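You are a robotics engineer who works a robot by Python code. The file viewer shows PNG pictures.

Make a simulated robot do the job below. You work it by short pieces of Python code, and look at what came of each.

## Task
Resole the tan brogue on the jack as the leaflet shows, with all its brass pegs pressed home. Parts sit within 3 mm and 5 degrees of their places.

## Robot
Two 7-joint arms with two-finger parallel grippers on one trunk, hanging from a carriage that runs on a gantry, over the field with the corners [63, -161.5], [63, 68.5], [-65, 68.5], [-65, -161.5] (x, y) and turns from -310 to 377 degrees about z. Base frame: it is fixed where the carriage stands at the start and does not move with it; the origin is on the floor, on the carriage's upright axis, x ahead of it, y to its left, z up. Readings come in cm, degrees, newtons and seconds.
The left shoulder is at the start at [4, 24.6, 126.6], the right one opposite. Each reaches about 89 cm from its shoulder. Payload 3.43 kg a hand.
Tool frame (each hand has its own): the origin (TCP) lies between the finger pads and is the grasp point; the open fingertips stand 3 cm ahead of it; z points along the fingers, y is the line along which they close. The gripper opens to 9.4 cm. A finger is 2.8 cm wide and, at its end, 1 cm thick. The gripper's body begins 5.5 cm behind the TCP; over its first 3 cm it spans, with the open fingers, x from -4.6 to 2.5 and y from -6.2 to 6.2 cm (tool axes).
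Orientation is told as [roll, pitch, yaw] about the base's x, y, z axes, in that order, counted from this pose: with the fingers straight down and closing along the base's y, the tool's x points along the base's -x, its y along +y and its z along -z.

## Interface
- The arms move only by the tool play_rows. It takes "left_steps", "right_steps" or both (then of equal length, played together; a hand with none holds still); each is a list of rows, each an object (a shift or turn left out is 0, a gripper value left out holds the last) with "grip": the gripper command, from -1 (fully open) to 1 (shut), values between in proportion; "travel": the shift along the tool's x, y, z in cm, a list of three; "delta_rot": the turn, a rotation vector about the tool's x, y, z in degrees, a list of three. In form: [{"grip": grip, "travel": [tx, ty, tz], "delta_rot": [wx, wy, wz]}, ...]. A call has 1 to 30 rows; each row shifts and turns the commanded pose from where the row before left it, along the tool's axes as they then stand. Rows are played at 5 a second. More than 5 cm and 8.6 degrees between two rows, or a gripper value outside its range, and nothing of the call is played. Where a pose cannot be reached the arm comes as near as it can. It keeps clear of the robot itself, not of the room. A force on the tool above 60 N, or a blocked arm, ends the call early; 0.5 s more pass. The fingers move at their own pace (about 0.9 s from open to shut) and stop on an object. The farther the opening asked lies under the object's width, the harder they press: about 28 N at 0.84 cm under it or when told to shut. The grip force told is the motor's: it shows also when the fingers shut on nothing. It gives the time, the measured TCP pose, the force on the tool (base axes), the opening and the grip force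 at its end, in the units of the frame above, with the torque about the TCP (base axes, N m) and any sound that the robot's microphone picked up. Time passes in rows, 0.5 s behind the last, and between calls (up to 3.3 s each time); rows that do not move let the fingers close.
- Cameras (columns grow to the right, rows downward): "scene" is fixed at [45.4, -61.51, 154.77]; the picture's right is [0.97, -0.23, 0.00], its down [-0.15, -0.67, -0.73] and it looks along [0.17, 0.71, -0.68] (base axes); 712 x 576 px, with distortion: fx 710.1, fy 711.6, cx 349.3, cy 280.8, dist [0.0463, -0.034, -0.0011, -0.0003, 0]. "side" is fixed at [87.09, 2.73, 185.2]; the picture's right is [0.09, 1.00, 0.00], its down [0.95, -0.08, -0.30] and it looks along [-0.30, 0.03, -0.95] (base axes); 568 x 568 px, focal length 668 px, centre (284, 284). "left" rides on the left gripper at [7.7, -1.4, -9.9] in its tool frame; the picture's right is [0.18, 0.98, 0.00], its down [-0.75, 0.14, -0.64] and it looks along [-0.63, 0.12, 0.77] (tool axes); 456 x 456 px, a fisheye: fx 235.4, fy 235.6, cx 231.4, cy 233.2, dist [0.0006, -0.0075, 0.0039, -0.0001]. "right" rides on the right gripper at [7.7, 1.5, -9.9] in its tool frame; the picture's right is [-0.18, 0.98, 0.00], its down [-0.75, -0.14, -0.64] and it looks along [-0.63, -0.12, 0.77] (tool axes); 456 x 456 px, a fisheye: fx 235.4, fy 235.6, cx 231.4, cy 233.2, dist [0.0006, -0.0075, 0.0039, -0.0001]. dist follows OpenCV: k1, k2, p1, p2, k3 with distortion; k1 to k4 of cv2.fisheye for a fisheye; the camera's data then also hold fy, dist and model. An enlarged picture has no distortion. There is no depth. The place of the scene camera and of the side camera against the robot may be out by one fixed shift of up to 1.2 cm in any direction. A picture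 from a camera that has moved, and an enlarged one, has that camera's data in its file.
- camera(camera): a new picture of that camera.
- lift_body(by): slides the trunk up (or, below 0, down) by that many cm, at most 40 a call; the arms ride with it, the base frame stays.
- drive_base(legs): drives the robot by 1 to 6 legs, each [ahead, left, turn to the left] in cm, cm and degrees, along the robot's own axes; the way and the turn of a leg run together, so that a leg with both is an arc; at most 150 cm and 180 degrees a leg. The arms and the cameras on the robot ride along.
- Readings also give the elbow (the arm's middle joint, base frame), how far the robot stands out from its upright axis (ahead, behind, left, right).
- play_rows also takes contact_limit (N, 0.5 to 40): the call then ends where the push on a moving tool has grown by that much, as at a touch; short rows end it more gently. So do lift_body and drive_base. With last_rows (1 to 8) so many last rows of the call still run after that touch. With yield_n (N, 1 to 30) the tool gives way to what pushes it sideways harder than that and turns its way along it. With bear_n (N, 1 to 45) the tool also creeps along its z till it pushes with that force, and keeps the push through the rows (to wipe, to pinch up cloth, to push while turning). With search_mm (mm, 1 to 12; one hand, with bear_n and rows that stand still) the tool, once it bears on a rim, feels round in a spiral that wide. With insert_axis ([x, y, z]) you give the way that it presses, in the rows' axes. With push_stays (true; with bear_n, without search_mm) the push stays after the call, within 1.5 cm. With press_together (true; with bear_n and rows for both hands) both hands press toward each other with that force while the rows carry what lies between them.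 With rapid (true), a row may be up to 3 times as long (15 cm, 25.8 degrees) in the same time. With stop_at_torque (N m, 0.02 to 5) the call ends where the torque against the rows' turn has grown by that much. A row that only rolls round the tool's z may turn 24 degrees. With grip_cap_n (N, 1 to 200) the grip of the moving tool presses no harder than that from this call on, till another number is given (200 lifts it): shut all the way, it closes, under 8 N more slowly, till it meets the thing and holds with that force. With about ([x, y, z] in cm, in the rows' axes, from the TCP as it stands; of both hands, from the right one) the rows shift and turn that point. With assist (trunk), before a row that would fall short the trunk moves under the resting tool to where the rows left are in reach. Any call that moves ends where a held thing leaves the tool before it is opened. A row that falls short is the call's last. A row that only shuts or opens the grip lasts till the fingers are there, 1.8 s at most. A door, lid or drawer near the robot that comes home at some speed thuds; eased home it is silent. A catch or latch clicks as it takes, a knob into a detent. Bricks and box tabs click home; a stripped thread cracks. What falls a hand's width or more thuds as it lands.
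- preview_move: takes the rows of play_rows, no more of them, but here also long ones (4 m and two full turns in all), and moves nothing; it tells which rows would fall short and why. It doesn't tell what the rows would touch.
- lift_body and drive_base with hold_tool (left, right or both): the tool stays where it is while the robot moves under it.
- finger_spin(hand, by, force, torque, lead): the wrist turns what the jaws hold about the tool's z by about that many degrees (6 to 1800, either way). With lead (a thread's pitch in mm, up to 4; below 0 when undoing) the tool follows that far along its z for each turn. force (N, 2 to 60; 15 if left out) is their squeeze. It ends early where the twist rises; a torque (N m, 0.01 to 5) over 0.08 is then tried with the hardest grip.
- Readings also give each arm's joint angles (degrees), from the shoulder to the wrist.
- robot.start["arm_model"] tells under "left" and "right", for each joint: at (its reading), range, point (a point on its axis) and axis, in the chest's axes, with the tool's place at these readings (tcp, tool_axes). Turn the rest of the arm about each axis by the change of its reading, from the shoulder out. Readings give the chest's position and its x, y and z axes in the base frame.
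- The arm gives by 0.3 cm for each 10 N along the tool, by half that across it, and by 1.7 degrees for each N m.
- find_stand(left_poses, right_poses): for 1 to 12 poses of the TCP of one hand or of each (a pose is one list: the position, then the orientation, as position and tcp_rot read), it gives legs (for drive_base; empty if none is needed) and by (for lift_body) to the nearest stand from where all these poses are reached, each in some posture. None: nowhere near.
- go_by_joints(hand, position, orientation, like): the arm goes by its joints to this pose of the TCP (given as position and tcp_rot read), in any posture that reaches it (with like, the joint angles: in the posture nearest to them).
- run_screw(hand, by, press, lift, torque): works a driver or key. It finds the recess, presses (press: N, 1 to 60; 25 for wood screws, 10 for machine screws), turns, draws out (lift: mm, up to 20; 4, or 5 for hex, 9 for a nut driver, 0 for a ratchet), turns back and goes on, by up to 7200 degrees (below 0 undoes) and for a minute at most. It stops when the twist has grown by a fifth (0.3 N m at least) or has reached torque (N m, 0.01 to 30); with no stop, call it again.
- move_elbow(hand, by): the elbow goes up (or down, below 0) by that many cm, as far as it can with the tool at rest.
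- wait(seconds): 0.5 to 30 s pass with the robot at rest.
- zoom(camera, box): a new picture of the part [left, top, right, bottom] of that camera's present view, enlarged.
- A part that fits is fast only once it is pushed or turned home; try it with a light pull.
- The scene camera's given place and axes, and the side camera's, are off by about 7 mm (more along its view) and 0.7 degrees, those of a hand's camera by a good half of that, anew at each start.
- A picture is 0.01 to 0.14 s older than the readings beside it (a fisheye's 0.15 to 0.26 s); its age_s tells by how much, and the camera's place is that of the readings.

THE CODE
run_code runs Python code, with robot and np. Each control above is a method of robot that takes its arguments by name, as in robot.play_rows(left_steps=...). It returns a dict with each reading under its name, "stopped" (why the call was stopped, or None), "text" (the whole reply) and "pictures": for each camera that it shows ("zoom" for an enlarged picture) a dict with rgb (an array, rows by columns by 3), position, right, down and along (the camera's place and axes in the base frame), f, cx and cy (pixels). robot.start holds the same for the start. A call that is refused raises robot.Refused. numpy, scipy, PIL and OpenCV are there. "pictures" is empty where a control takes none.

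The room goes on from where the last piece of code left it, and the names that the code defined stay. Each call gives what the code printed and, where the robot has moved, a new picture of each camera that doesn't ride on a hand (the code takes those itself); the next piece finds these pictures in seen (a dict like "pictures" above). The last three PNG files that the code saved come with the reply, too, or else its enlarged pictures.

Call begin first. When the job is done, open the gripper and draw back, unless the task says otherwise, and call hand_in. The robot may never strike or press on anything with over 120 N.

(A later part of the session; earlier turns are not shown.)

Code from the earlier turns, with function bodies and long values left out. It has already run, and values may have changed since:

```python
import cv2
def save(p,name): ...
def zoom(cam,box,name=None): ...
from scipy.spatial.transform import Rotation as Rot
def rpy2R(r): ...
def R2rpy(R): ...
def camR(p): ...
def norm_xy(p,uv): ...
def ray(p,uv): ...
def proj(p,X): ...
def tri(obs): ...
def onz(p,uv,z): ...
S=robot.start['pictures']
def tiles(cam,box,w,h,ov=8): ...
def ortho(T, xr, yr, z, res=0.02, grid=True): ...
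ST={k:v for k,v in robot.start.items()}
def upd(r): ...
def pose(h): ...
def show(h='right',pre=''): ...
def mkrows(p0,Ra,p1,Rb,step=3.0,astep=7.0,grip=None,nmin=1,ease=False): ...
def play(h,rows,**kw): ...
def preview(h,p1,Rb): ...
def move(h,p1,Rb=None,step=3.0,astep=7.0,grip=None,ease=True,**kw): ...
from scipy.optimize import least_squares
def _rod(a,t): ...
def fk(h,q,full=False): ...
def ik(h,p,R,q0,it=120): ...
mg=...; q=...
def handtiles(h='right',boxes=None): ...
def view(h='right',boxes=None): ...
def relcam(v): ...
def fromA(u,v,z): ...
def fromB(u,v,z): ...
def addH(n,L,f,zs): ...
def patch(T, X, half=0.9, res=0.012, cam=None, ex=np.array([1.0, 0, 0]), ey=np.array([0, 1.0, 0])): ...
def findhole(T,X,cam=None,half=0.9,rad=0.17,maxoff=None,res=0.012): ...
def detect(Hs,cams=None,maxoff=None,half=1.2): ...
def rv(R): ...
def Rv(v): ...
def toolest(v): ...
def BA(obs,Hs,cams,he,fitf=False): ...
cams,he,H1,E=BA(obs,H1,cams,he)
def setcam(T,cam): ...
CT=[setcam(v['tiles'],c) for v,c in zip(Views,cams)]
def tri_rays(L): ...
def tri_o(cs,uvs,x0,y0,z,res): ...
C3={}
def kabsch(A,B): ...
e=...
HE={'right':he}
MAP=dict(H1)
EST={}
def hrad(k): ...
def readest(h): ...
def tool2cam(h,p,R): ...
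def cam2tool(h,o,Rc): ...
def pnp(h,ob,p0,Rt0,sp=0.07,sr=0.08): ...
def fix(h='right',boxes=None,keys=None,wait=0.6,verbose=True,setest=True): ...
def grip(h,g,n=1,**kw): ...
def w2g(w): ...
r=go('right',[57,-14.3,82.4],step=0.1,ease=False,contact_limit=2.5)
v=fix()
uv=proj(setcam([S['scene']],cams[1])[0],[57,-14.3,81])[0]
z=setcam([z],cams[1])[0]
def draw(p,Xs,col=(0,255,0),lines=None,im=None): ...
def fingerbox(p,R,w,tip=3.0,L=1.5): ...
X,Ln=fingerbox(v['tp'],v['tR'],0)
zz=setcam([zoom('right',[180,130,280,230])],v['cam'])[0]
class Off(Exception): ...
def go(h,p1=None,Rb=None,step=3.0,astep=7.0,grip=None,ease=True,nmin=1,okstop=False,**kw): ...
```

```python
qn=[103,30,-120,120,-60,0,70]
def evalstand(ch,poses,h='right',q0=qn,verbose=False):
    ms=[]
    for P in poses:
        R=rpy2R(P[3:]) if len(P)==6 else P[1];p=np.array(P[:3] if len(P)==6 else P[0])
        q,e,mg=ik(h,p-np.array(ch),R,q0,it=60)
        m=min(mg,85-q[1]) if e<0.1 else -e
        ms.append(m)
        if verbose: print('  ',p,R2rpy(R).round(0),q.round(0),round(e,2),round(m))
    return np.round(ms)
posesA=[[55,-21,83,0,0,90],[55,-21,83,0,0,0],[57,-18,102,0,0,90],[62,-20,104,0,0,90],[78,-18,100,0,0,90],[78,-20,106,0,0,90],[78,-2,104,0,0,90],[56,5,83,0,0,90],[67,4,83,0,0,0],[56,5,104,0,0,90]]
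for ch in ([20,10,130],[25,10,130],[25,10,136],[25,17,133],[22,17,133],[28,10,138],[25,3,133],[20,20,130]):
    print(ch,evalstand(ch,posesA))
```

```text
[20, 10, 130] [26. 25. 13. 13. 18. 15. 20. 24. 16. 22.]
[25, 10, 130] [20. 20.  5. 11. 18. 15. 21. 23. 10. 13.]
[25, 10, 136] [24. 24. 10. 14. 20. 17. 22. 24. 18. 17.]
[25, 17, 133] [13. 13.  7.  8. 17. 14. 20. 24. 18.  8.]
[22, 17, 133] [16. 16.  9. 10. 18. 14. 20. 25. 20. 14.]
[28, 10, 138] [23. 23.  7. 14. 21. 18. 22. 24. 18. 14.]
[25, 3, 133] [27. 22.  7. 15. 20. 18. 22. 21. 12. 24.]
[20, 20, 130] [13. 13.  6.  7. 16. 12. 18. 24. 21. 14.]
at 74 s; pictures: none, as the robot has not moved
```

```python
def stand(ch):
    c=np.array(ST['chest position']);d=np.array(ch,float)-c
    if d[2]>0.7: upd(robot.lift_body(by=float(d[2])))
    if np.hypot(d[0],d[1])>0.7:
        r=upd(robot.drive_base(legs=[[float(d[0]),float(d[1]),0]]))
        if r['stopped']: print(r['text']);raise Off('drive')
    if d[2]<-0.7: upd(robot.lift_body(by=float(d[2])))
    upd(robot.wait(seconds=1.0))
    for h in('left','right'): EST[h]=readest(h)
    print('chest',ST['chest position'],ST['robot x, y, heading'])
go('right',[63,-12,103])
stand([23,10,136]);show()
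q,e,mg=ik('right',np.array([58,-8,108])-ST['chest position'],rpy2R([0,0,90]),qn);print(q,e,mg)
r=upd(robot.go_by_joints(hand='right',position=[58,-8,108],orientation=[0,0,90],like=[float(a) for a in q]));print(r['text'])
```

```text
chest [23.01, 9.54, 135.89] [23.11, 9.31, 0.4]
 right [52.5, -26.42, 105.39] [-0.2, -0.1, 89.8] F [0.5, -0.2, -0.5] T [0.03, -0.02, 0.02] w 0.02 gf 16.7 stop None
[ 116.095   37.173 -123.322  132.419  -64.023    4.34    90.185] 9.68725380315977e-15 11.580758687249727
time_s: 83.5
left_position: [64.92, 41.6, 131.37]
left_tcp_rot: [0.1, 0.0, 0.4]
left_wrist_force: [-0.3, 0.5, 0.4]
left_torque: [-0.03, -0.01, -0.01]
left_grip_width: 9.41
left_grasp_force: 0.1
left_joint angles: [155.5, 45.8, -137.5, 112.6, -81.0, 39.6, 141.5]
left_elbow: [39.32, 57.07, 157.63]
right_position: [57.97, -8.05, 107.99]
right_tcp_rot: [-0.1, 0.1, 90.1]
right_wrist_force: [-0.1, 0.0, 0.4]
right_torque: [0.01, -0.05, 0.0]
right_grip_width: 0.02
right_grasp_force: 16.8
right_joint angles: [115.9, 37.7, -123.0, 133.2, -64.5, 3.9, 90.6]
right_elbow: [54.0, -33.65, 146.68]
trunk travel left (down, up): [-67.2, 10.9]
robot x, y, heading: [23.11, 9.31, 0.4]
stands out: [47.4, 9.4, 55.8, 51.2]
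chest position: [23.01, 9.53, 135.89]
chest axes: [[1.0, 0.0069, 0.0], [-0.0069, 1.0, -0.0001], [0.0, 0.0001, 1.0]]
at 83 s; pictures: scene, side
```

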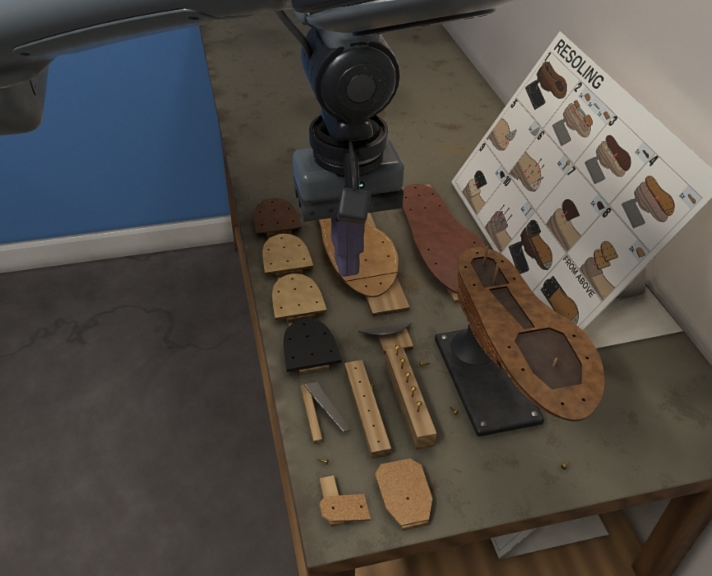

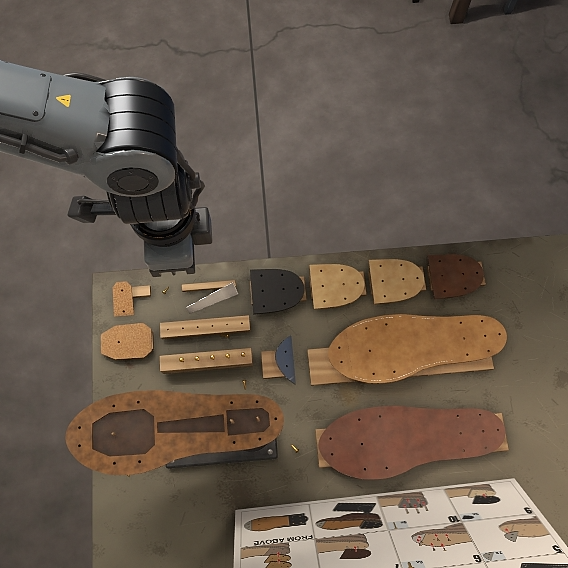

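```python
EST['right']=readest('right')
go('right',[57,-14.3,90],[0,0,90]);v=fix()
go('right',[57,-14.3,84.0],[0,0,90]);v=fix()
r=go('right',[57,-14.3,82.5],step=0.06,ease=False,contact_limit=3,okstop=True);print(r['stopped']);show()
r=upd(robot.wait(seconds=1));show()
v=fix();show()
X,Ln=fingerbox(v['tp'],v['tR'],0)
zz=setcam([zoom('right',[180,130,280,230])],v['cam'])[0]
save(np.hstack([zz['rgb'],draw(zz,X,lines=Ln)]),'b.png')
```

```text
fix [ 56.939 -14.313  90.091] [ 0.011 -0.039 89.748] n 5 e 0.56 sd 0.013 vs read [-0.005  0.002 -0.052] vs est [-0.061 -0.013  0.091] [ 0.04  0.01 -0.25]
fix [ 57.034 -14.192  84.01 ] [ 0.036 -0.076 89.787] n 5 e 0.46 sd 0.007 vs read [-0.004  0.002 -0.001] vs est [0.034 0.108 0.01 ] [ 0.08  0.04 -0.21]
STOPPED stopped in row 19 (right hand): the force on the tool changed by as much as was asked; the commanded pose now lies on the row's line, as far along as the tool got
stopped in row 19 (right hand): the force on the tool changed by as much as was asked; the commanded pose now lies on the row's line, as far along as the tool got
 right [57.16, -14.07, 83.15] [0.0, 0.0, 89.8] F [-0.4, -0.2, -0.2] T [0.0, 0.02, -0.01] w 0.02 gf 17.4 stop stopped in row 19 (right hand): the force on the tool changed by as much as was asked; the commanded pose now lies on the row's line, as far along as the tool got
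 right [57.28, -14.11, 83.02] [0.0, 0.0, 89.8] F [-0.8, -0.2, 0.1] T [0.01, 0.0, 0.02] w 0.02 gf 16.4 stop None
fix [ 57.194 -14.119  82.995] [ 0.003 -0.071 89.771] n 5 e 0.52 sd 0.007 vs read [-0.082 -0.04   0.07 ] vs est [ 0.029 -0.036 -0.085] [ 0.07  0.01 -0.02]
 right [57.28, -14.11, 83.02] [0.0, 0.0, 89.8] F [0.6, -0.2, -0.4] T [-0.02, 0.01, 0.0] w 0.02 gf 17.0 stop None
at 94 s; pictures: scene, side, b.png
```

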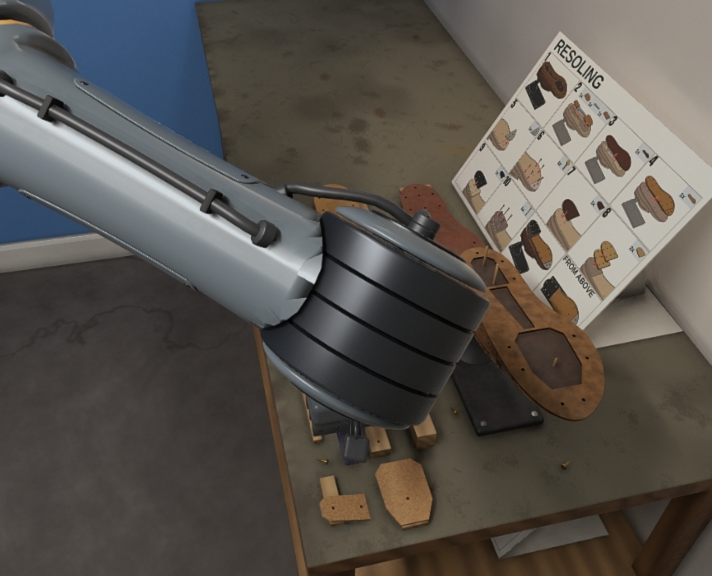

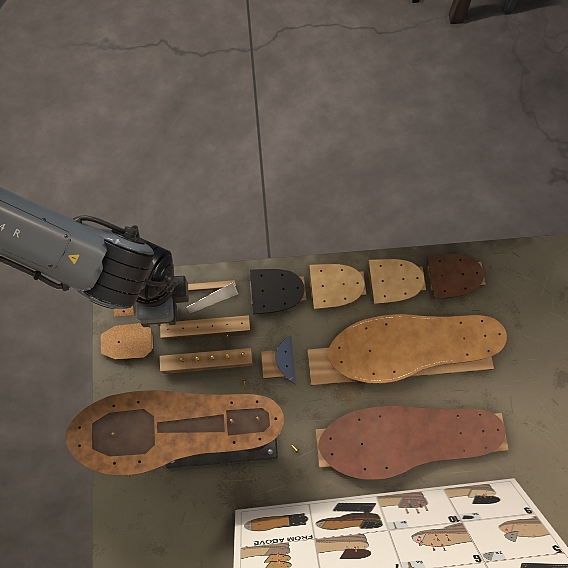

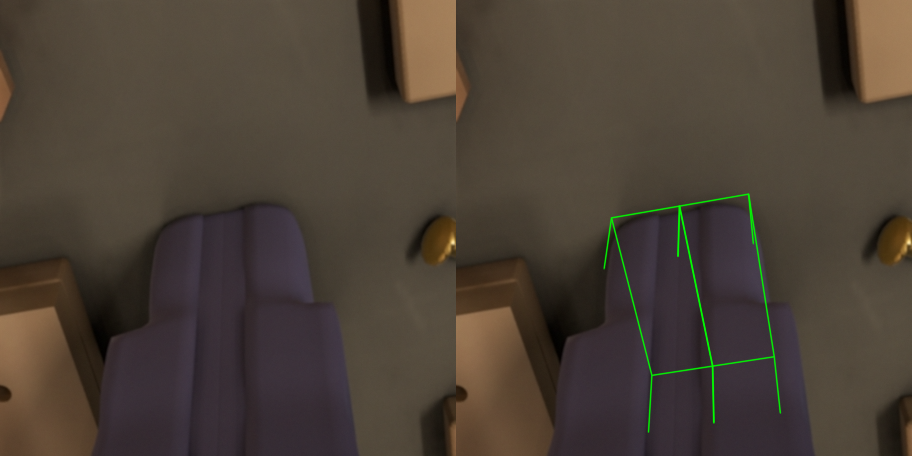

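```python
TIP=2.94;ZT=80.05
go('right',[57.2,-14.2,87]);
from scipy.ndimage import gaussian_filter1d
def sample(T,P):
    # P (n,m,3) profiles -> colours (n,m,3), ok
    out=np.zeros(P.shape,np.float32);best=np.full(len(P),-1.)
    for p in T:
        c=(P-p['position'])@camR(p);uv=(c[...,:2]/c[...,2:]*p['f']+[p['cx'],p['cy']]).astype(np.float32);Hh,W=p['rgb'].shape[:2]
        m=np.minimum(np.minimum(uv[...,0],W-1-uv[...,0]),np.minimum(uv[...,1],Hh-1-uv[...,1])).min(1);m[(c[...,2]<=0).any(1)]=-9
        m=np.where(m>1,np.minimum(m,10)+p['f']/100,-9)
        k=m>best
        if k.any():
            im=cv2.remap(p['rgb'],uv[...,0],uv[...,1],cv2.INTER_LINEAR);out[k]=im[k];best[k]=m[k]
    return out,best>0
def occluded(o,X,tool,w,mar=0.12):
    if tool is None: return np.zeros(len(X),bool)
    p,R=tool;s=np.linspace(0,0.75,200)[None,:,None];Q=((X[:,None]+(o-X)[:,None]*s)-p)@R
    ay=np.abs(Q[...,1]);th=np.where(Q[...,2]>1.3,1.0,1.8)
    f=(np.abs(Q[...,0])<1.4+mar)&(ay>w/2-mar)&(ay<w/2+th+mar)&(Q[...,2]<TIP+mar)&(Q[...,2]>-6)
    b=(Q[...,2]<-5.3)&(Q[...,0]>-4.6)&(Q[...,0]<2.8)&(ay<6.4)
    return (f|b).any(1)
def edgepts(poly,up=np.array([0,0,1.]),ds=0.25,skip=()):
    poly=np.array(poly);c=poly.mean(0);X=[];Nn=[]
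    for i in range(len(poly)):
        if i in skip: continue
        a,b=poly[i],poly[(i+1)%len(poly)];L=np.linalg.norm(b-a);t=(b-a)/L;n=np.cross(t,up);n/=np.linalg.norm(n)
        if n@((a+b)/2-c)<0:n=-n
        m=max(1,int(L/ds))
        for s in (np.arange(m)+0.5)/m: X.append(a+(b-a)*s);Nn.append(n)
    return np.array(X),np.array(Nn)
def fitpart(M,T0,views,sp=(0.15,0.15,0.08),sr=(1,1,2),r0=0.3,verbose=True,center=None):
    # views: list of (tiles with calibrated cams, tool or None, width)
    R,t=T0;cm=M['c'] if center is None else center;c0=R@cm+t;x=np.zeros(6);sp=np.ones(3)*sp;sr=np.ones(3)*sr
    def TT(x): dR=Rv(np.radians(x[3:]));return dR@R,dR@(t-c0)+c0+x[:3]
    for rad in (r0,r0/2,0.07):
        Rc,tc=TT(x);HO=[];EO=[]
        for T,tool,w in views:
            o=T[0]['position']
            for k,X in M.get('holes',{}).items():
                Xw=Rc@X+tc
                if occluded(o,Xw[None],tool,w,0.2)[0]: continue
                d=findhole(T,Xw,None,half=rad+0.45,maxoff=rad+0.02,rad=hrad(k))
                if d: dd=d['X']-o;dd/=np.linalg.norm(dd);HO.append((X,o,np.eye(3)-np.outer(dd,dd)))
            if 'E' in M:
                X,Nn=M['E'];Xw=X@Rc.T+tc;Nw=Nn@Rc.T;d=Xw-o;d/=np.linalg.norm(d,axis=1)[:,None]
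                k=((d*Nw).sum(1)>-0.03)&~occluded(o,Xw,tool,w,0.2)
                ts=np.arange(-rad-0.06,rad+0.06,0.006)
                C,ok=sample(T,Xw[:,None]+Nw[:,None]*ts[None,:,None]);G=np.linalg.norm(gaussian_filter1d(C,3,axis=1,order=1),axis=2)
                G[:,:8]=0;G[:,-8:]=0;j=G.argmax(1);k&=ok&(G.max(1)>0.5)&(j>8)&(j<len(ts)-9)
                up=Rc@M.get('up',np.array([0,0,1.]))
                for i in np.where(k)[0]:
                    Q=Xw[i]+Nw[i]*ts[j[i]];pl=np.cross(Q-o,np.cross(up,Nw[i]));pl/=np.linalg.norm(pl);EO.append((X[i],o,pl))
        def f(x):
            Rr,tt=TT(x);r=[Mx@(Rr@X+tt-o)/0.006 for X,o,Mx in HO]
            if EO: r.append(np.einsum('ij,ij->i',np.array([e[0] for e in EO])@Rr.T+tt-np.array([e[1] for e in EO]),np.array([e[2] for e in EO]))/0.025)
            return np.concatenate(r+[x[:3]/sp,x[3:]/sr])
        s=least_squares(f,x,loss='soft_l1',f_scale=1.0);s=least_squares(f,s.x,loss='cauchy',f_scale=1.5);x=s.x
    if verbose: print('part d',x[:3],'rot',x[3:].round(2),'holes',len(HO),'edges',len(EO),'res',np.median(np.abs(s.fun[:-6])).round(2) if len(s.fun)>6 else None,'sd',np.sqrt(np.diag(np.linalg.pinv(s.jac.T@s.jac))).round(3))
    return TT(x)
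I3=(np.eye(3),np.zeros(3))
def mul(A,B): return A[0]@B[0],A[0]@B[1]+A[1]
def inv(A): return A[0].T,-A[0].T@A[1]
def ap(A,X): return np.array(X)@A[0].T+A[1]
def tl(h='right'): return EST[h][1],EST[h][0]
def hv(v): return (v['T'],(v['tp'],v['tR']),ST[v['h']+'_grip_width'])
fcp=np.array([C3[f'f{i}'] for i in range(8)]);fcp[0]=[60.48,-24.68,81.15];fcp[7]=[63.69,-24.68,81.15]
FC=dict(holes={'fc0':H1['fc0']},E=edgepts(fcp),c=H1['fc0'],poly=fcp)
_=fitpart(FC,I3,[(CT[0],None,0),(CT[1],None,0)])
grip('right',w2g(7.0))
go('right',[62.09,-20.6,87],[0,0,90.1]);v=fix()
go('right',[62.09,-20.6,81.07+TIP+0.3],[0,0,90.1],step=1);v=fix()
_=fitpart(FC,I3,[hv(v)])
def over(v,Xs,box=None,lines=None,h=None):
    h=v['h']
    if box is None:
        uv=proj(v['F'],Xs);c=(uv.min(0)+uv.max(0))/2;s=max((uv.max(0)-uv.min(0)).max()*0.62,38);c=np.clip(c,s,456-s);box=[c[0]-s,c[1]-s,c[0]+s,c[1]+s]
    z=setcam([zoom(h,box)],v['cam'])[0];z2=dict(z);z2['rgb']=cv2.resize(z['rgb'],None,fx=2,fy=2,interpolation=cv2.INTER_CUBIC);z2['f']*=2;z2['cx']=z['cx']*2+.5;z2['cy']=z['cy']*2+.5
    return draw(z2,Xs,lines=lines)
save(over(v,np.r_[fcp,[H1['fc0']]]),'a.png');show()
```

```text
part d [-0.004 -0.006  0.01 ] rot [-0.3   0.27  0.04] holes 2 edges 94 res 0.26 sd [0.004 0.006 0.01  0.159 0.338 0.122]
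fix [ 62.191 -20.937  86.948] [-0.06  -0.087 90.209] n 5 e 0.47 sd 0.013 vs read [ 0.037  0.002 -0.014] vs est [ 0.101 -0.337 -0.052] [ 0.09 -0.06  0.11]
fix [ 62.066 -20.472  84.347] [-0.003 -0.109 90.232] n 4 e 0.77 sd 0.011 vs read [ 0.061 -0.04  -0.068] vs est [-0.024  0.128  0.037] [ 0.11 -0.    0.13]
part d [-0.003  0.004 -0.001] rot [-0.22  0.04 -0.04] holes 1 edges 71 res 0.1 sd [0.006 0.011 0.022 0.177 0.309 0.143]
 right [61.99, -20.42, 84.41] [0.0, -0.1, 90.1] F [0.1, -0.1, 0.3] T [0.0, 0.01, 0.0] w 7.0 gf 0.0 stop None
at 101 s; pictures: scene, side, a.png
```

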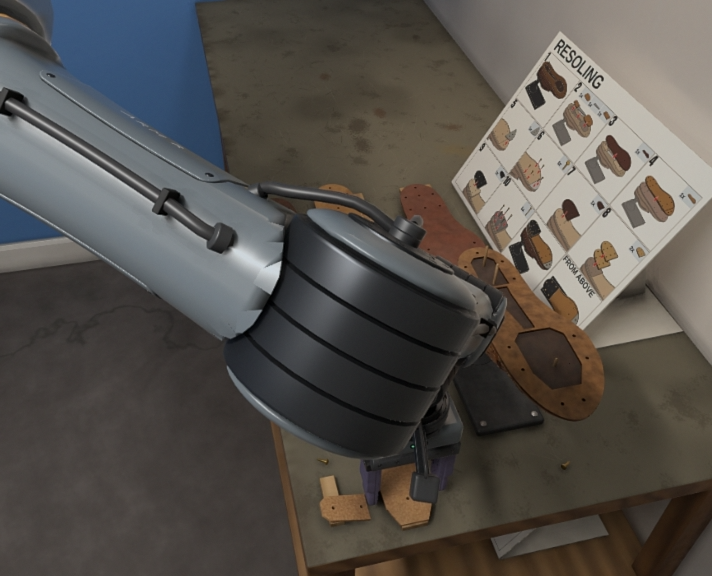

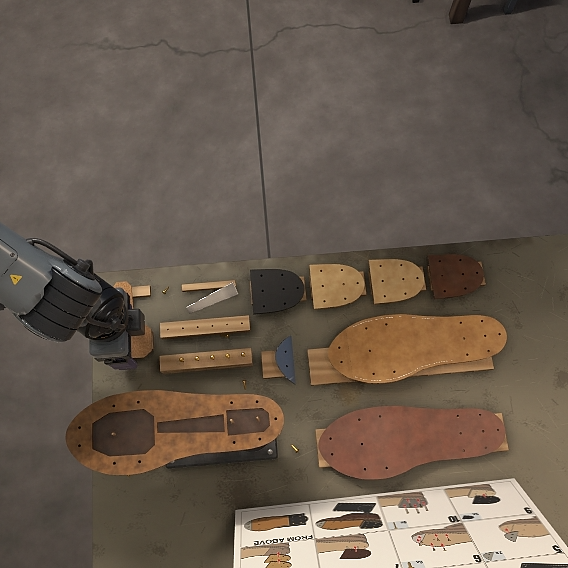

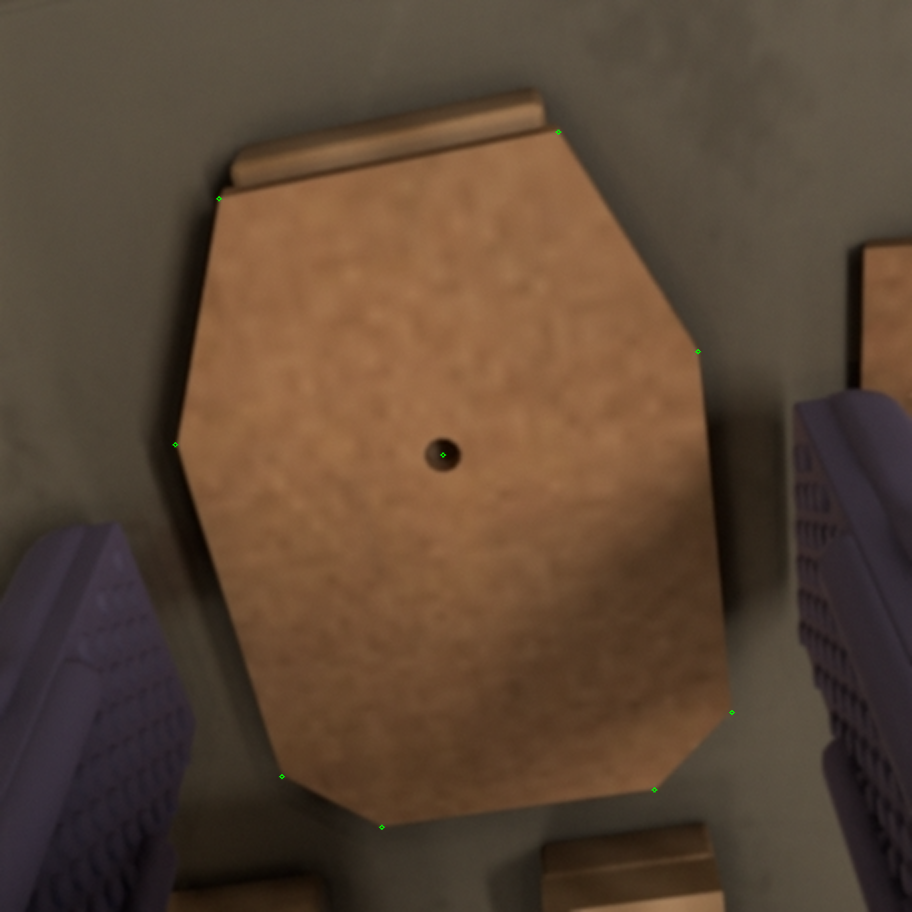

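```python
def servo(h,p,R=None,tol=0.04,n=4,tolz=None,**kw):
    p=np.array(p,float)
    if R is None: R=EST[h][1]
    if np.shape(R)==(3,): R=rpy2R(R)
    for i in range(n):
        go(h,p,R,step=1.0,astep=4,nmin=2);v=fix(h,verbose=False,**kw)
        e=v['tp']-p;a=np.degrees(rv(v['tR']@R.T))
        if np.abs(e[:2]).max()<tol and abs(e[2])<(tolz or tol) and np.abs(a).max()<0.25: break
    print('servo',i+1,'at',v['tp'],R2rpy(v['tR']).round(2),'err',e,a.round(2),'n',len(v['ob']))
    return v
v=servo('right',[62.09,-20.6,81.06+TIP],[0,0,90.1])
for k in ['fc0']: MAP.pop(k,None)
grip('right',w2g(6.0));grip('right',1,grip_cap_n=12);grip('right',1,n=3);show()
v=fix();Tp=fitpart(FC,I3,[hv(v)],sp=(0.2,0.2,0.03))
go('right',EST['right'][0]+[0,0,3],step=0.8);show()
G=mul(inv((v['tR'],v['tp'])),Tp)
v=fix();Tp=fitpart(FC,mul(tl(),G),[hv(v)],sp=(0.1,0.1,0.03));G=mul(inv(tl()),Tp)
save(over(v,ap(Tp,np.r_[fcp,[H1['fc0']]])),'a.png');print(ap(G,fcp))
```

```text
servo 4 at [ 62.135 -20.615  83.984] [-0.    0.04 90.22] err [ 0.045 -0.015 -0.016] [-0.04 -0.    0.12] n 2
 right [62.13, -20.61, 83.98] [-0.1, 0.1, 90.2] F [-1.4, 0.4, -0.5] T [0.0, 0.04, 0.02] w 5.44 gf 11.2 stop None
fix [ 62.154 -20.621  84.013] [-0.015  0.038 90.239] n 2 e 0.27 sd 0.026 vs read [0.037 0.025 0.038] vs est [ 0.019 -0.006  0.029] [ 0.   -0.01  0.02]
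part d [ 0.058 -0.006  0.01 ] rot [-0.11  0.51 -0.27] holes 1 edges 38 res 0.12 sd [0.006 0.013 0.024 0.18  0.311 0.199]
 right [62.09, -20.56, 87.08] [-0.1, 0.1, 90.2] F [-0.4, 0.8, 0.4] T [0.02, -0.03, -0.03] w 5.44 gf 11.2 stop None
fix [ 62.026 -20.689  86.992] [-0.056 -0.015 90.285] n 4 e 0.35 sd 0.015 vs read [ 0.002 -0.089 -0.054] vs est [-0.129 -0.068 -0.021] [ 0.05 -0.04  0.05]
part d [-0.005 -0.002  0.002] rot [-0.   -0.03  0.01] holes 1 edges 37 res 0.13 sd [0.006 0.012 0.023 0.177 0.324 0.206]
[[ 4.052  1.653  2.835]
 [ 1.843  2.733  2.675]
 [-2.67   2.8    2.674]
 [-3.864  1.772  2.876]
 [-3.833 -1.814  2.905]
 [-2.638 -2.821  2.741]
 [ 1.882 -2.696  2.691]
 [ 4.08  -1.557  2.862]]
at 113 s; pictures: scene, side, a.png
```

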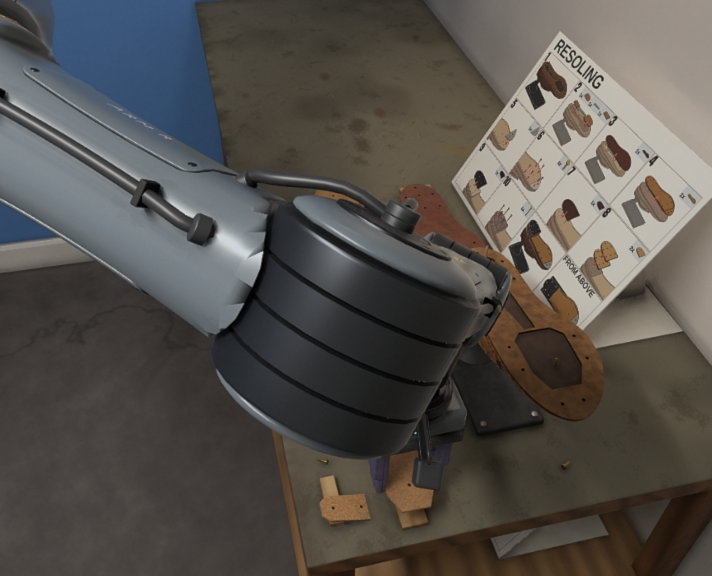

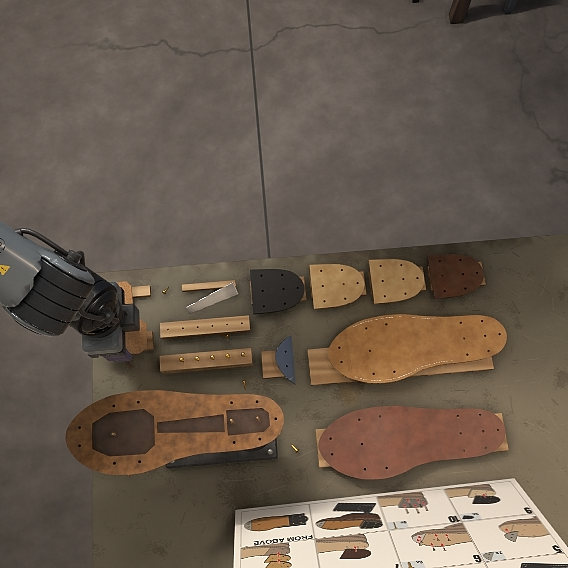

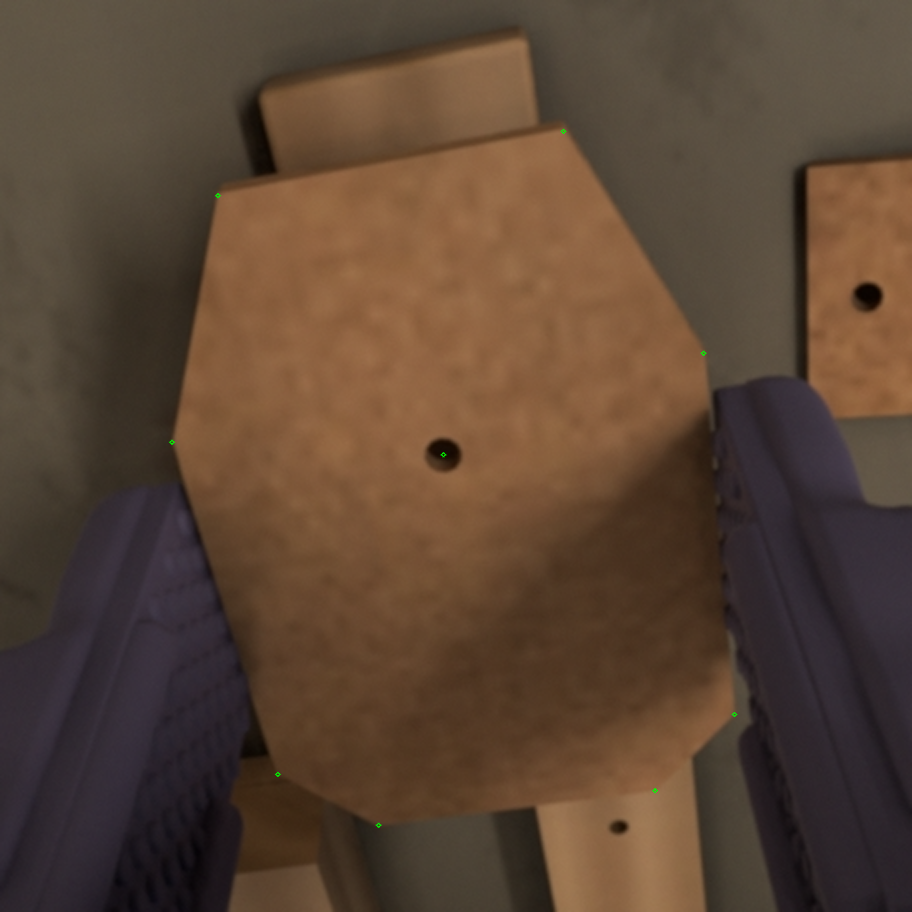

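```python
R,t,e=kabsch(fcp,[C3[f'F{i}'] for i in range(8)]);print(np.degrees(rv(R)),e.T)
DW=[np.array([77.927,-18.903,97.155]),np.array([77.549,-3.702,95.16]),np.array([77.542,-0.303,95.08])]
t=DW[0]-R@H1['fc0'];TF=(R,t);print(ap(TF,fcp)-[C3[f'F{i}'] for i in range(8)])
def toolfor(T,G,dz=0):
    A=mul(T,inv(G));return A[1]+[0,0,dz],A[0]
p,Rr=toolfor(TF,G);print(p,R2rpy(Rr))
go('right',[62,-19,104]);go('right',p+[0,0,4],Rr);v=fix()
v=servo('right',p+[0,0,1.45],Rr,tol=0.03,tolz=0.1)
Tp=fitpart(FC,mul(tl(),G),[hv(v)],sp=(0.1,0.1,0.02));print(ap(Tp,H1['fc0'])-DW[0])
save(over(v,np.r_[ap(Tp,np.r_[fcp,[H1['fc0']]]),[C3[f'F{i}'] for i in range(8)]]),'a.png')
def zat(cam,X,s=60,name=None):
    i={'side':0,'scene':1}[cam];uv=proj(setcam([S[cam]],cams[i])[0],X)[0];sy=s*(576/712 if cam=='scene' else 1)
    z=setcam([zoom(cam,[uv[0]-s,uv[1]-sy,uv[0]+s,uv[1]+sy])],cams[i])[0]
    if name: save(z,name)
    return z
z=zat('scene',DW[0],60,'b.png')
```

```text
[1.026 0.083 0.063] [[ 0.031  0.044  0.04   0.043 -0.033 -0.048 -0.036 -0.042]
 [ 0.045  0.016 -0.026 -0.045 -0.04  -0.012  0.011  0.05 ]
 [ 0.02  -0.046  0.018  0.006  0.005 -0.014 -0.014  0.024]]
[[ 0.03   0.044  0.046]
 [ 0.043  0.015 -0.019]
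 [ 0.039 -0.027  0.045]
 [ 0.042 -0.046  0.032]
 [-0.034 -0.041  0.031]
 [-0.049 -0.013  0.013]
 [-0.037  0.01   0.013]
 [-0.043  0.049  0.05 ]]
[ 77.924 -17.685  99.809] [-0.423 -1.097 90.559]
fix [ 78.148 -17.73  103.713] [-0.158 -1.134 90.787] n 20 e 0.30 sd 0.017 vs read [ 0.02   0.048 -0.009] vs est [ 0.224 -0.045 -0.096] [0.03 0.27 0.23]
servo 4 at [ 77.953 -17.771 101.231] [-0.45 -0.9  90.41] err [ 0.029 -0.086 -0.028] [-0.2  -0.03 -0.15] n 18
part d [0.004 0.003 0.001] rot [-0.04  0.08  0.02] holes 1 edges 38 res 0.13 sd [0.006 0.01  0.018 0.154 0.311 0.196]
[ 0.031 -0.093  1.427]
at 126 s; pictures: scene, side, a.png, b.png
```

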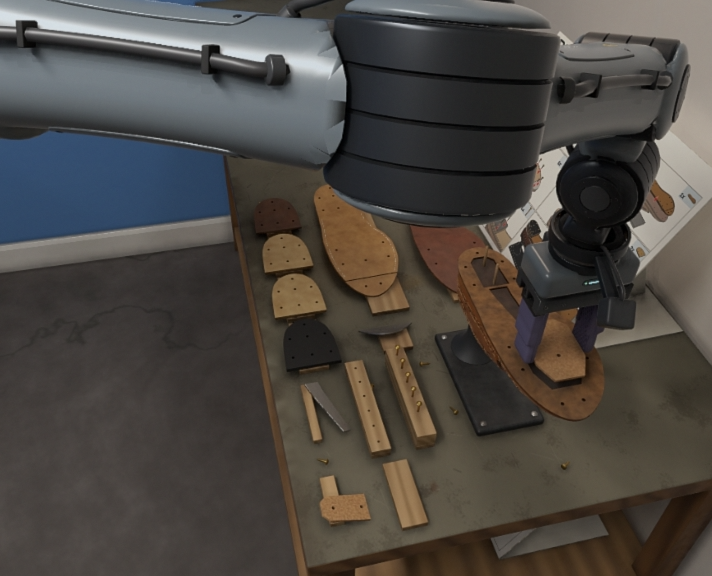

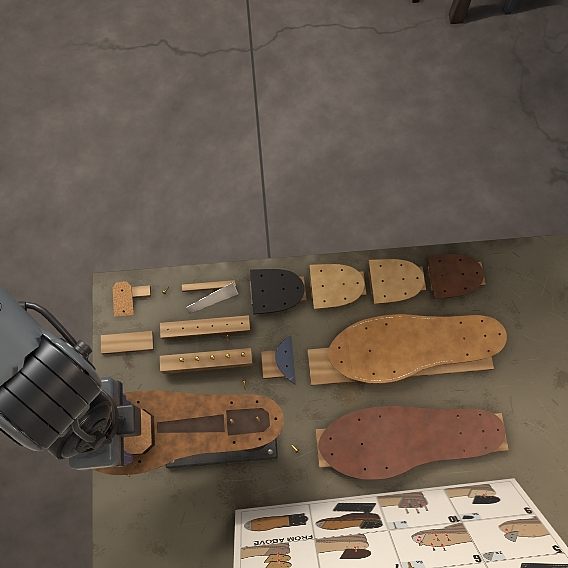

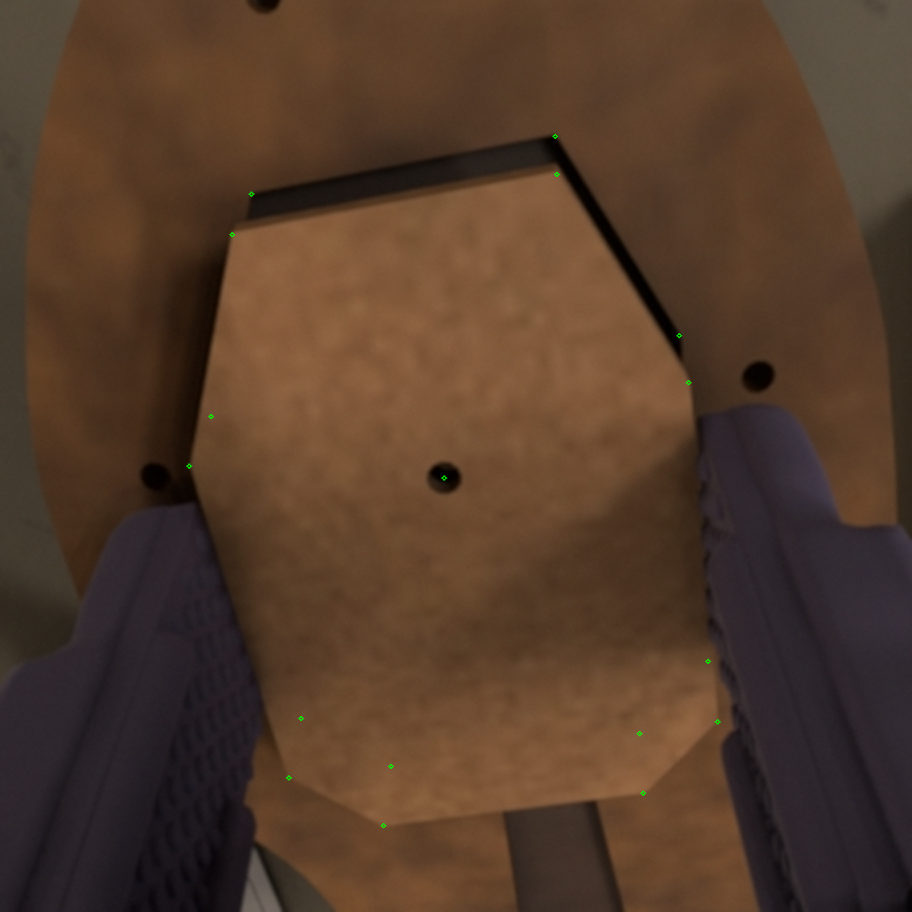

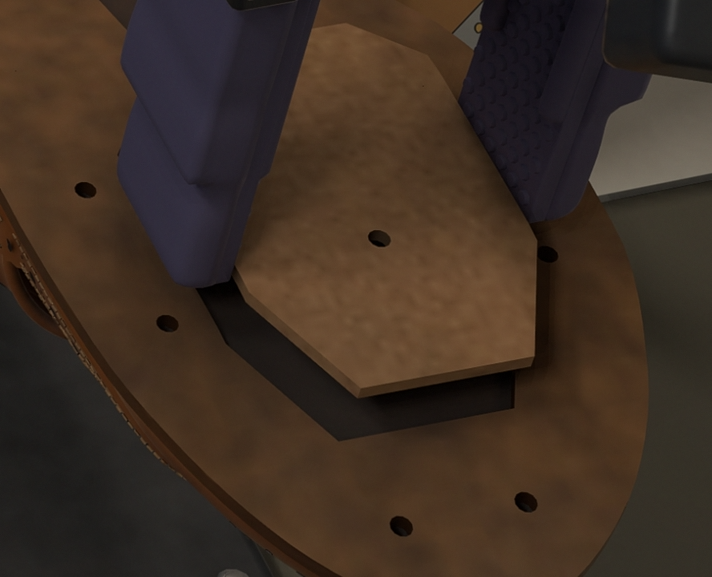

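```python
BX=[[150,90,290,230],[30,60,170,200],[270,40,410,180],[150,0,290,140]]
tgt=p+[0,0,1.4]
for i in range(8):
    p0=EST['right'][0].copy();d=tgt-p0
    if i in(3,4): d=np.zeros(3)
    go('right',p0+d,EST['right'][1],step=1,nmin=2);v=fix(boxes=BX,verbose=False)
    print('cmd',d,'got',v['tp']-p0,'err',v['tp']-tgt,R2rpy(v['tR']).round(2),ST['right_joint angles'],len(v['ob']))
    if i==4:
        for j in range(3):
            v=fix(boxes=BX,verbose=False,wait=1.5);print('   wait',v['tp']-tgt)
save(v['full'],'a.png')
```

```text
cmd [-0.029  0.086 -0.022] got [-0.074  0.118 -0.007] err [-0.045  0.032  0.015] [-0.42 -0.93 90.42] [96.8, 38.5, -115.6, 85.1, -68.2, 7.3, 46.8] 5
cmd [ 0.045 -0.032 -0.015] got [ 0.095 -0.02  -0.003] err [0.05  0.012 0.012] [-0.42 -0.94 90.43] [96.8, 38.4, -115.6, 84.8, -68.1, 7.4, 46.6] 5
cmd [-0.05  -0.012 -0.012] got [-0.079  0.116 -0.115] err [-0.029  0.128 -0.103] [-0.42 -0.96 90.44] [96.6, 38.4, -115.5, 85.0, -68.1, 7.2, 46.8] 6
cmd [0. 0. 0.] got [0.002 0.    0.002] err [-0.027  0.128 -0.101] [-0.43 -0.94 90.43] [96.6, 38.4, -115.5, 85.0, -68.1, 7.2, 46.8] 5
cmd [0. 0. 0.] got [-0. -0.  0.] err [-0.027  0.128 -0.101] [-0.44 -0.94 90.43] [96.6, 38.4, -115.5, 85.0, -68.1, 7.2, 46.8] 5
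   wait [-0.026  0.128 -0.1  ]
   wait [-0.026  0.129 -0.1  ]
   wait [-0.027  0.129 -0.101]
cmd [ 0.027 -0.129  0.101] got [-0.045 -0.203  0.187] err [-0.072 -0.074  0.086] [-0.42 -0.93 90.43] [96.8, 38.7, -115.5, 85.2, -68.3, 7.3, 46.7] 5
cmd [ 0.072  0.074 -0.086] got [ 0.092 -0.015 -0.009] err [ 0.02  -0.088  0.076] [-0.42 -0.94 90.44] [96.8, 38.6, -115.5, 84.9, -68.3, 7.4, 46.5] 5
cmd [-0.02   0.088 -0.076] got [ 0.026  0.092 -0.095] err [ 0.046  0.004 -0.019] [-0.42 -0.94 90.42] [96.7, 38.5, -115.5, 84.8, -68.2, 7.3, 46.6] 6
at 142 s; pictures: scene, side, a.png
```

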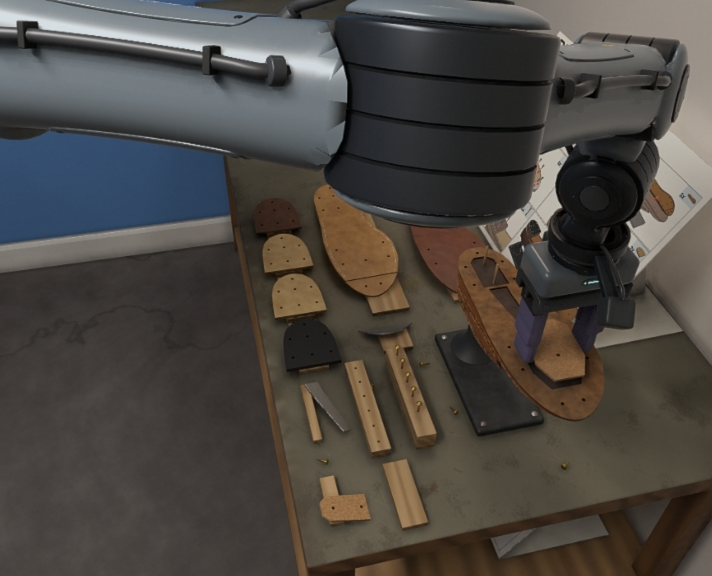

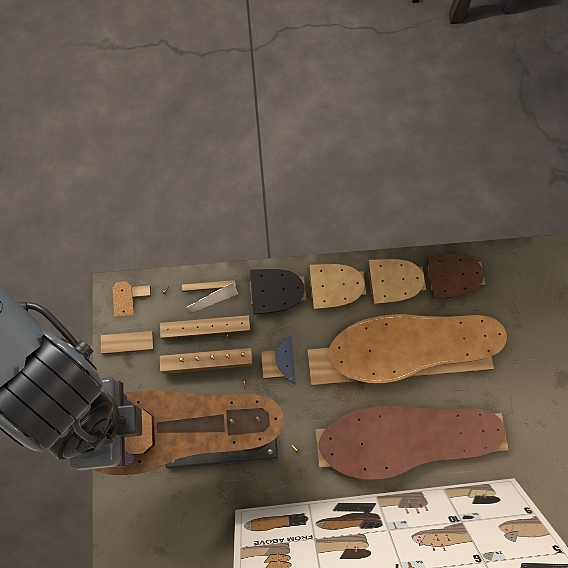

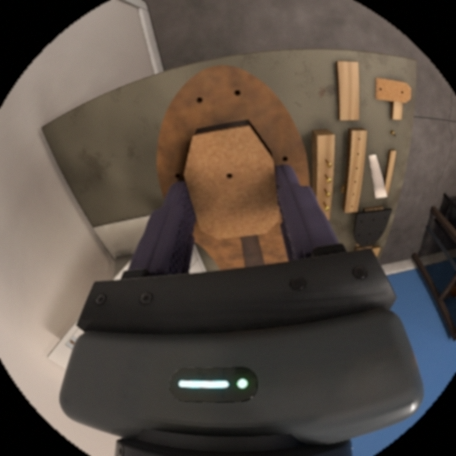

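```python
VAR={'right':0.03**2,'left':0.1**2};NEW={'right':True,'left':True};ACT={}
_fix0=fix
def fix(h='right',boxes=None,keys=None,wait=0.6,verbose=True,setest=True):
    v=_fix0(h,boxes,keys,wait,verbose,False);ACT[h]=(v['tp'],v['tR'])
    if setest:
        p=EST[h][0]
        if NEW[h]:
            inn=v['tp']-p
            if np.abs(inn).max()>3.5*np.sqrt(VAR[h]+0.05**2): VAR[h]=0.3**2
            K=VAR[h]/(VAR[h]+0.05**2+(0.04**2 if len(v['ob'])<2 else 0));p=p+K*inn;VAR[h]*=(1-K);NEW[h]=False
        EST[h]=(p,v['tR'])
    return v
def tl(h='right'): return ACT[h][1],ACT[h][0]
def go(h,p1=None,Rb=None,step=3.0,astep=7.0,grip=None,ease=True,nmin=1,okstop=False,**kw):
    p0,Ra=EST[h]
    p1=p0 if p1 is None else np.array(p1,float)
    if Rb is None: Rb=Ra
    if np.shape(Rb)==(3,): Rb=rpy2R(Rb)
    r=play(h,mkrows(p0,Ra,p1,Rb,step,astep,grip,nmin=nmin,ease=ease),**kw)
    pr,Rr=readest(h);d=np.linalg.norm(p1-p0);NEW[h]=True
    VAR[h]+=(0.008*d)**2+(0.004*np.degrees(Rot.from_matrix(Ra.T@Rb).magnitude()))**2+0.008**2
    short=[l for l in r['text'].split('\n') if 'out of reach' in l]
    if r['stopped'] and okstop and not short and d>1e-6:
        u=(p1-p0)/d;s=np.clip((pr-p0)@u,0,d);EST[h]=(p0+u*s,Ra@Rv(rv(Ra.T@Rb)*s/d));VAR[h]+=0.03**2
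    elif r['stopped'] or short or np.linalg.norm(pr-p1)>0.9 or np.degrees(Rot.from_matrix(Rr@Rb.T).magnitude())>2.5:
        EST[h]=(pr,Rr);VAR[h]=0.1**2
        if not okstop or short: show(h);raise Off(f"off target {pr-p1} {np.degrees(rv(Rr@Rb.T))} {r['stopped']} {short}")
    else: EST[h]=(p1,Rb)
    return r
def play(h,rows,**kw):
    r=None
    for i in range(0,len(rows),30):
        r=upd(robot.play_rows(**{h+'_steps':rows[i:i+30]},**kw))
        if r['stopped']: print('STOPPED',r['stopped'][:95]); break
    return r
def show(h='right',pre=''):
    print(pre,h[0],ST[h+'_position'],ST[h+'_tcp_rot'],'F',ST[h+'_wrist_force'],'T',ST[h+'_torque'],'w',ST[h+'_grip_width'],'gf',ST[h+'_grasp_force'])
def servo(h,p,R=None,tol=0.05,n=5,nmin=2,tolz=None,**kw):
    p=np.array(p,float)
    if R is None: R=EST[h][1]
    if np.shape(R)==(3,): R=rpy2R(R)
    for i in range(n):
        go(h,p+np.random.randn(3)*0.004,R,step=1.0,astep=4,nmin=2);v=fix(h,verbose=False,**kw)
        e=v['tp']-p;a=np.degrees(rv(v['tR']@R.T))
        if i+1>=nmin and np.abs(e[:2]).max()<tol and abs(e[2])<(tolz or tol) and np.abs(a).max()<0.25: break
    print('servo',i+1,'at',v['tp'],R2rpy(v['tR']).round(2),'err',e,a.round(2),'cmd err',EST[h][0]-p,'n',len(v['ob']))
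    return v
def force(h='right',s=1.0):
    r=upd(robot.wait(seconds=s));return np.array(r[h+'_wrist_force']),np.array(r[h+'_torque'])
# commanded pose estimate from the six samples above
EST['right']=(ACT.get('right',EST['right'])[0]+np.array([-0.044,0.062,0.021])-np.array([-0.03,0.014,0.067]),EST['right'][1])
print(EST['right'][0]-tgt,force())
r=go('right',p+[0,0,0.6],Rr,step=0.06,ease=False,contact_limit=5,okstop=True);print(force())
v=fix();Tp=fitpart(FC,mul(tl(),G),[hv(v)],sp=(0.1,0.1,0.02));print(ap(Tp,H1['fc0'])-DW[0])
z=zat('scene',DW[0],60,'b.png')
```

```text
[ 0.032  0.052 -0.065] (array([0.5, 0. , 1. ]), array([-0.02, -0.04, -0.01]))
(array([-3.1, -1.5,  1.7]), array([-0.06,  0.07, -0.06]))
fix [ 77.953 -17.652 100.422] [-0.152 -1.2   90.772] n 18 e 0.30 sd 0.012 vs read [0.003 0.051 0.031] vs est [0.029 0.033 0.013] [0.1  0.27 0.22]
part d [-0.001 -0.024  0.003] rot [-0.2  -0.1   0.18] holes 0 edges 37 res 0.11 sd [0.017 0.038 0.019 0.49  0.382 0.228]
[0.02  0.014 0.614]
at 148 s; pictures: scene, side, b.png
```

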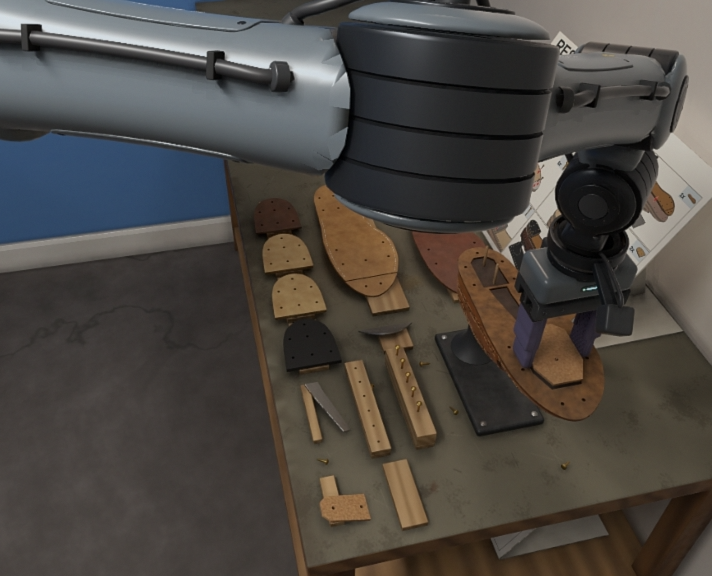

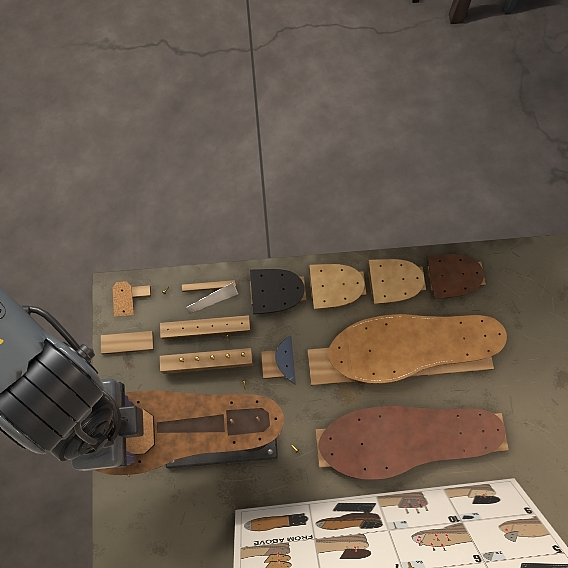

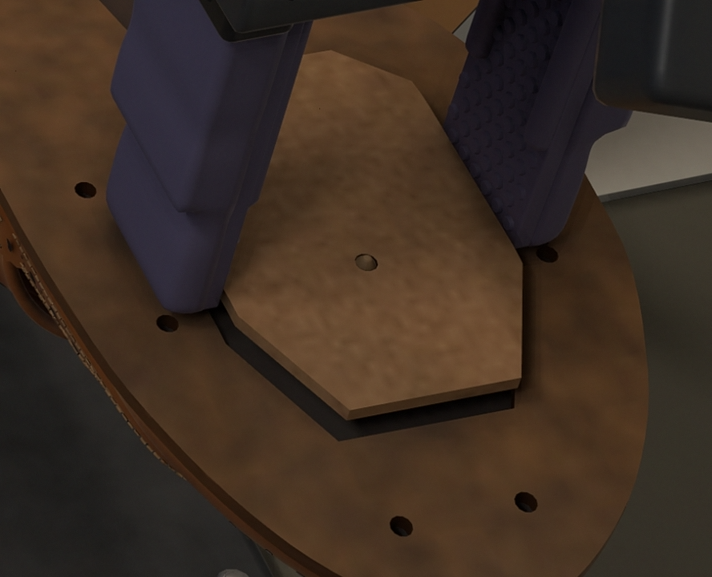

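```python
Rr2=Rv(np.radians([0,0,-0.15]))@Rr
r=go('right',p+[-0.04,-0.02,0.1],Rr2,step=0.05,ease=False,contact_limit=4,okstop=True);print(force())
v=fix();Tp=fitpart(FC,mul(tl(),G),[hv(v)],sp=(0.1,0.1,0.02));print(ap(Tp,H1['fc0'])-DW[0],np.degrees(rv(Tp[0]@TF[0].T)))
grip('right',w2g(6.3),n=3);show()
go('right',EST['right'][0]+[0,0,3],step=0.8)
v=fix();Tp=fitpart(FC,TF,[hv(v)],sp=(0.1,0.1,0.2))
z=zat('scene',DW[0],60,'b.png');save(over(v,ap(TF,fcp)),'a.png')
```

```text
STOPPED stopped in row 10 (right hand): the force on the tool changed by as much as was asked; the comm
(array([-2.4,  0.7,  0.9]), array([ 0.  ,  0.1 , -0.06]))
fix [ 77.945 -17.65  100.129] [-0.446 -0.854 90.598] n 17 e 0.21 sd 0.022 vs read [0.016 0.1   0.052] vs est [0.048 0.047 0.082] [-0.27 -0.1   0.09]
part d [ 0.002 -0.037  0.006] rot [-0.87 -0.17  0.21] holes 0 edges 37 res 0.23 sd [0.02  0.046 0.021 0.606 0.395 0.248]
[ 0.024 -0.013  0.331] [-1.114 -0.198  0.252]
 r [78.0, -17.85, 100.17] [-0.8, -1.1, 90.6] F [0.4, 0.4, 1.3] T [0.01, 0.01, 0.01] w 6.25 gf 0.6
fix [ 77.916 -17.685 103.059] [-0.881 -1.061 90.574] n 20 e 0.31 sd 0.009 vs read [-0.05   0.001  0.001] vs est [-0.    -0.007 -0.02 ] [ 0.21 -0.43 -0.03]
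part d [-0.007 -0.016 -0.043] rot [-0.21 -0.   -0.2 ] holes 1 edges 71 res 0.11 sd [0.006 0.011 0.026 0.207 0.338 0.137]
at 155 s; pictures: scene, side, b.png, a.png
```

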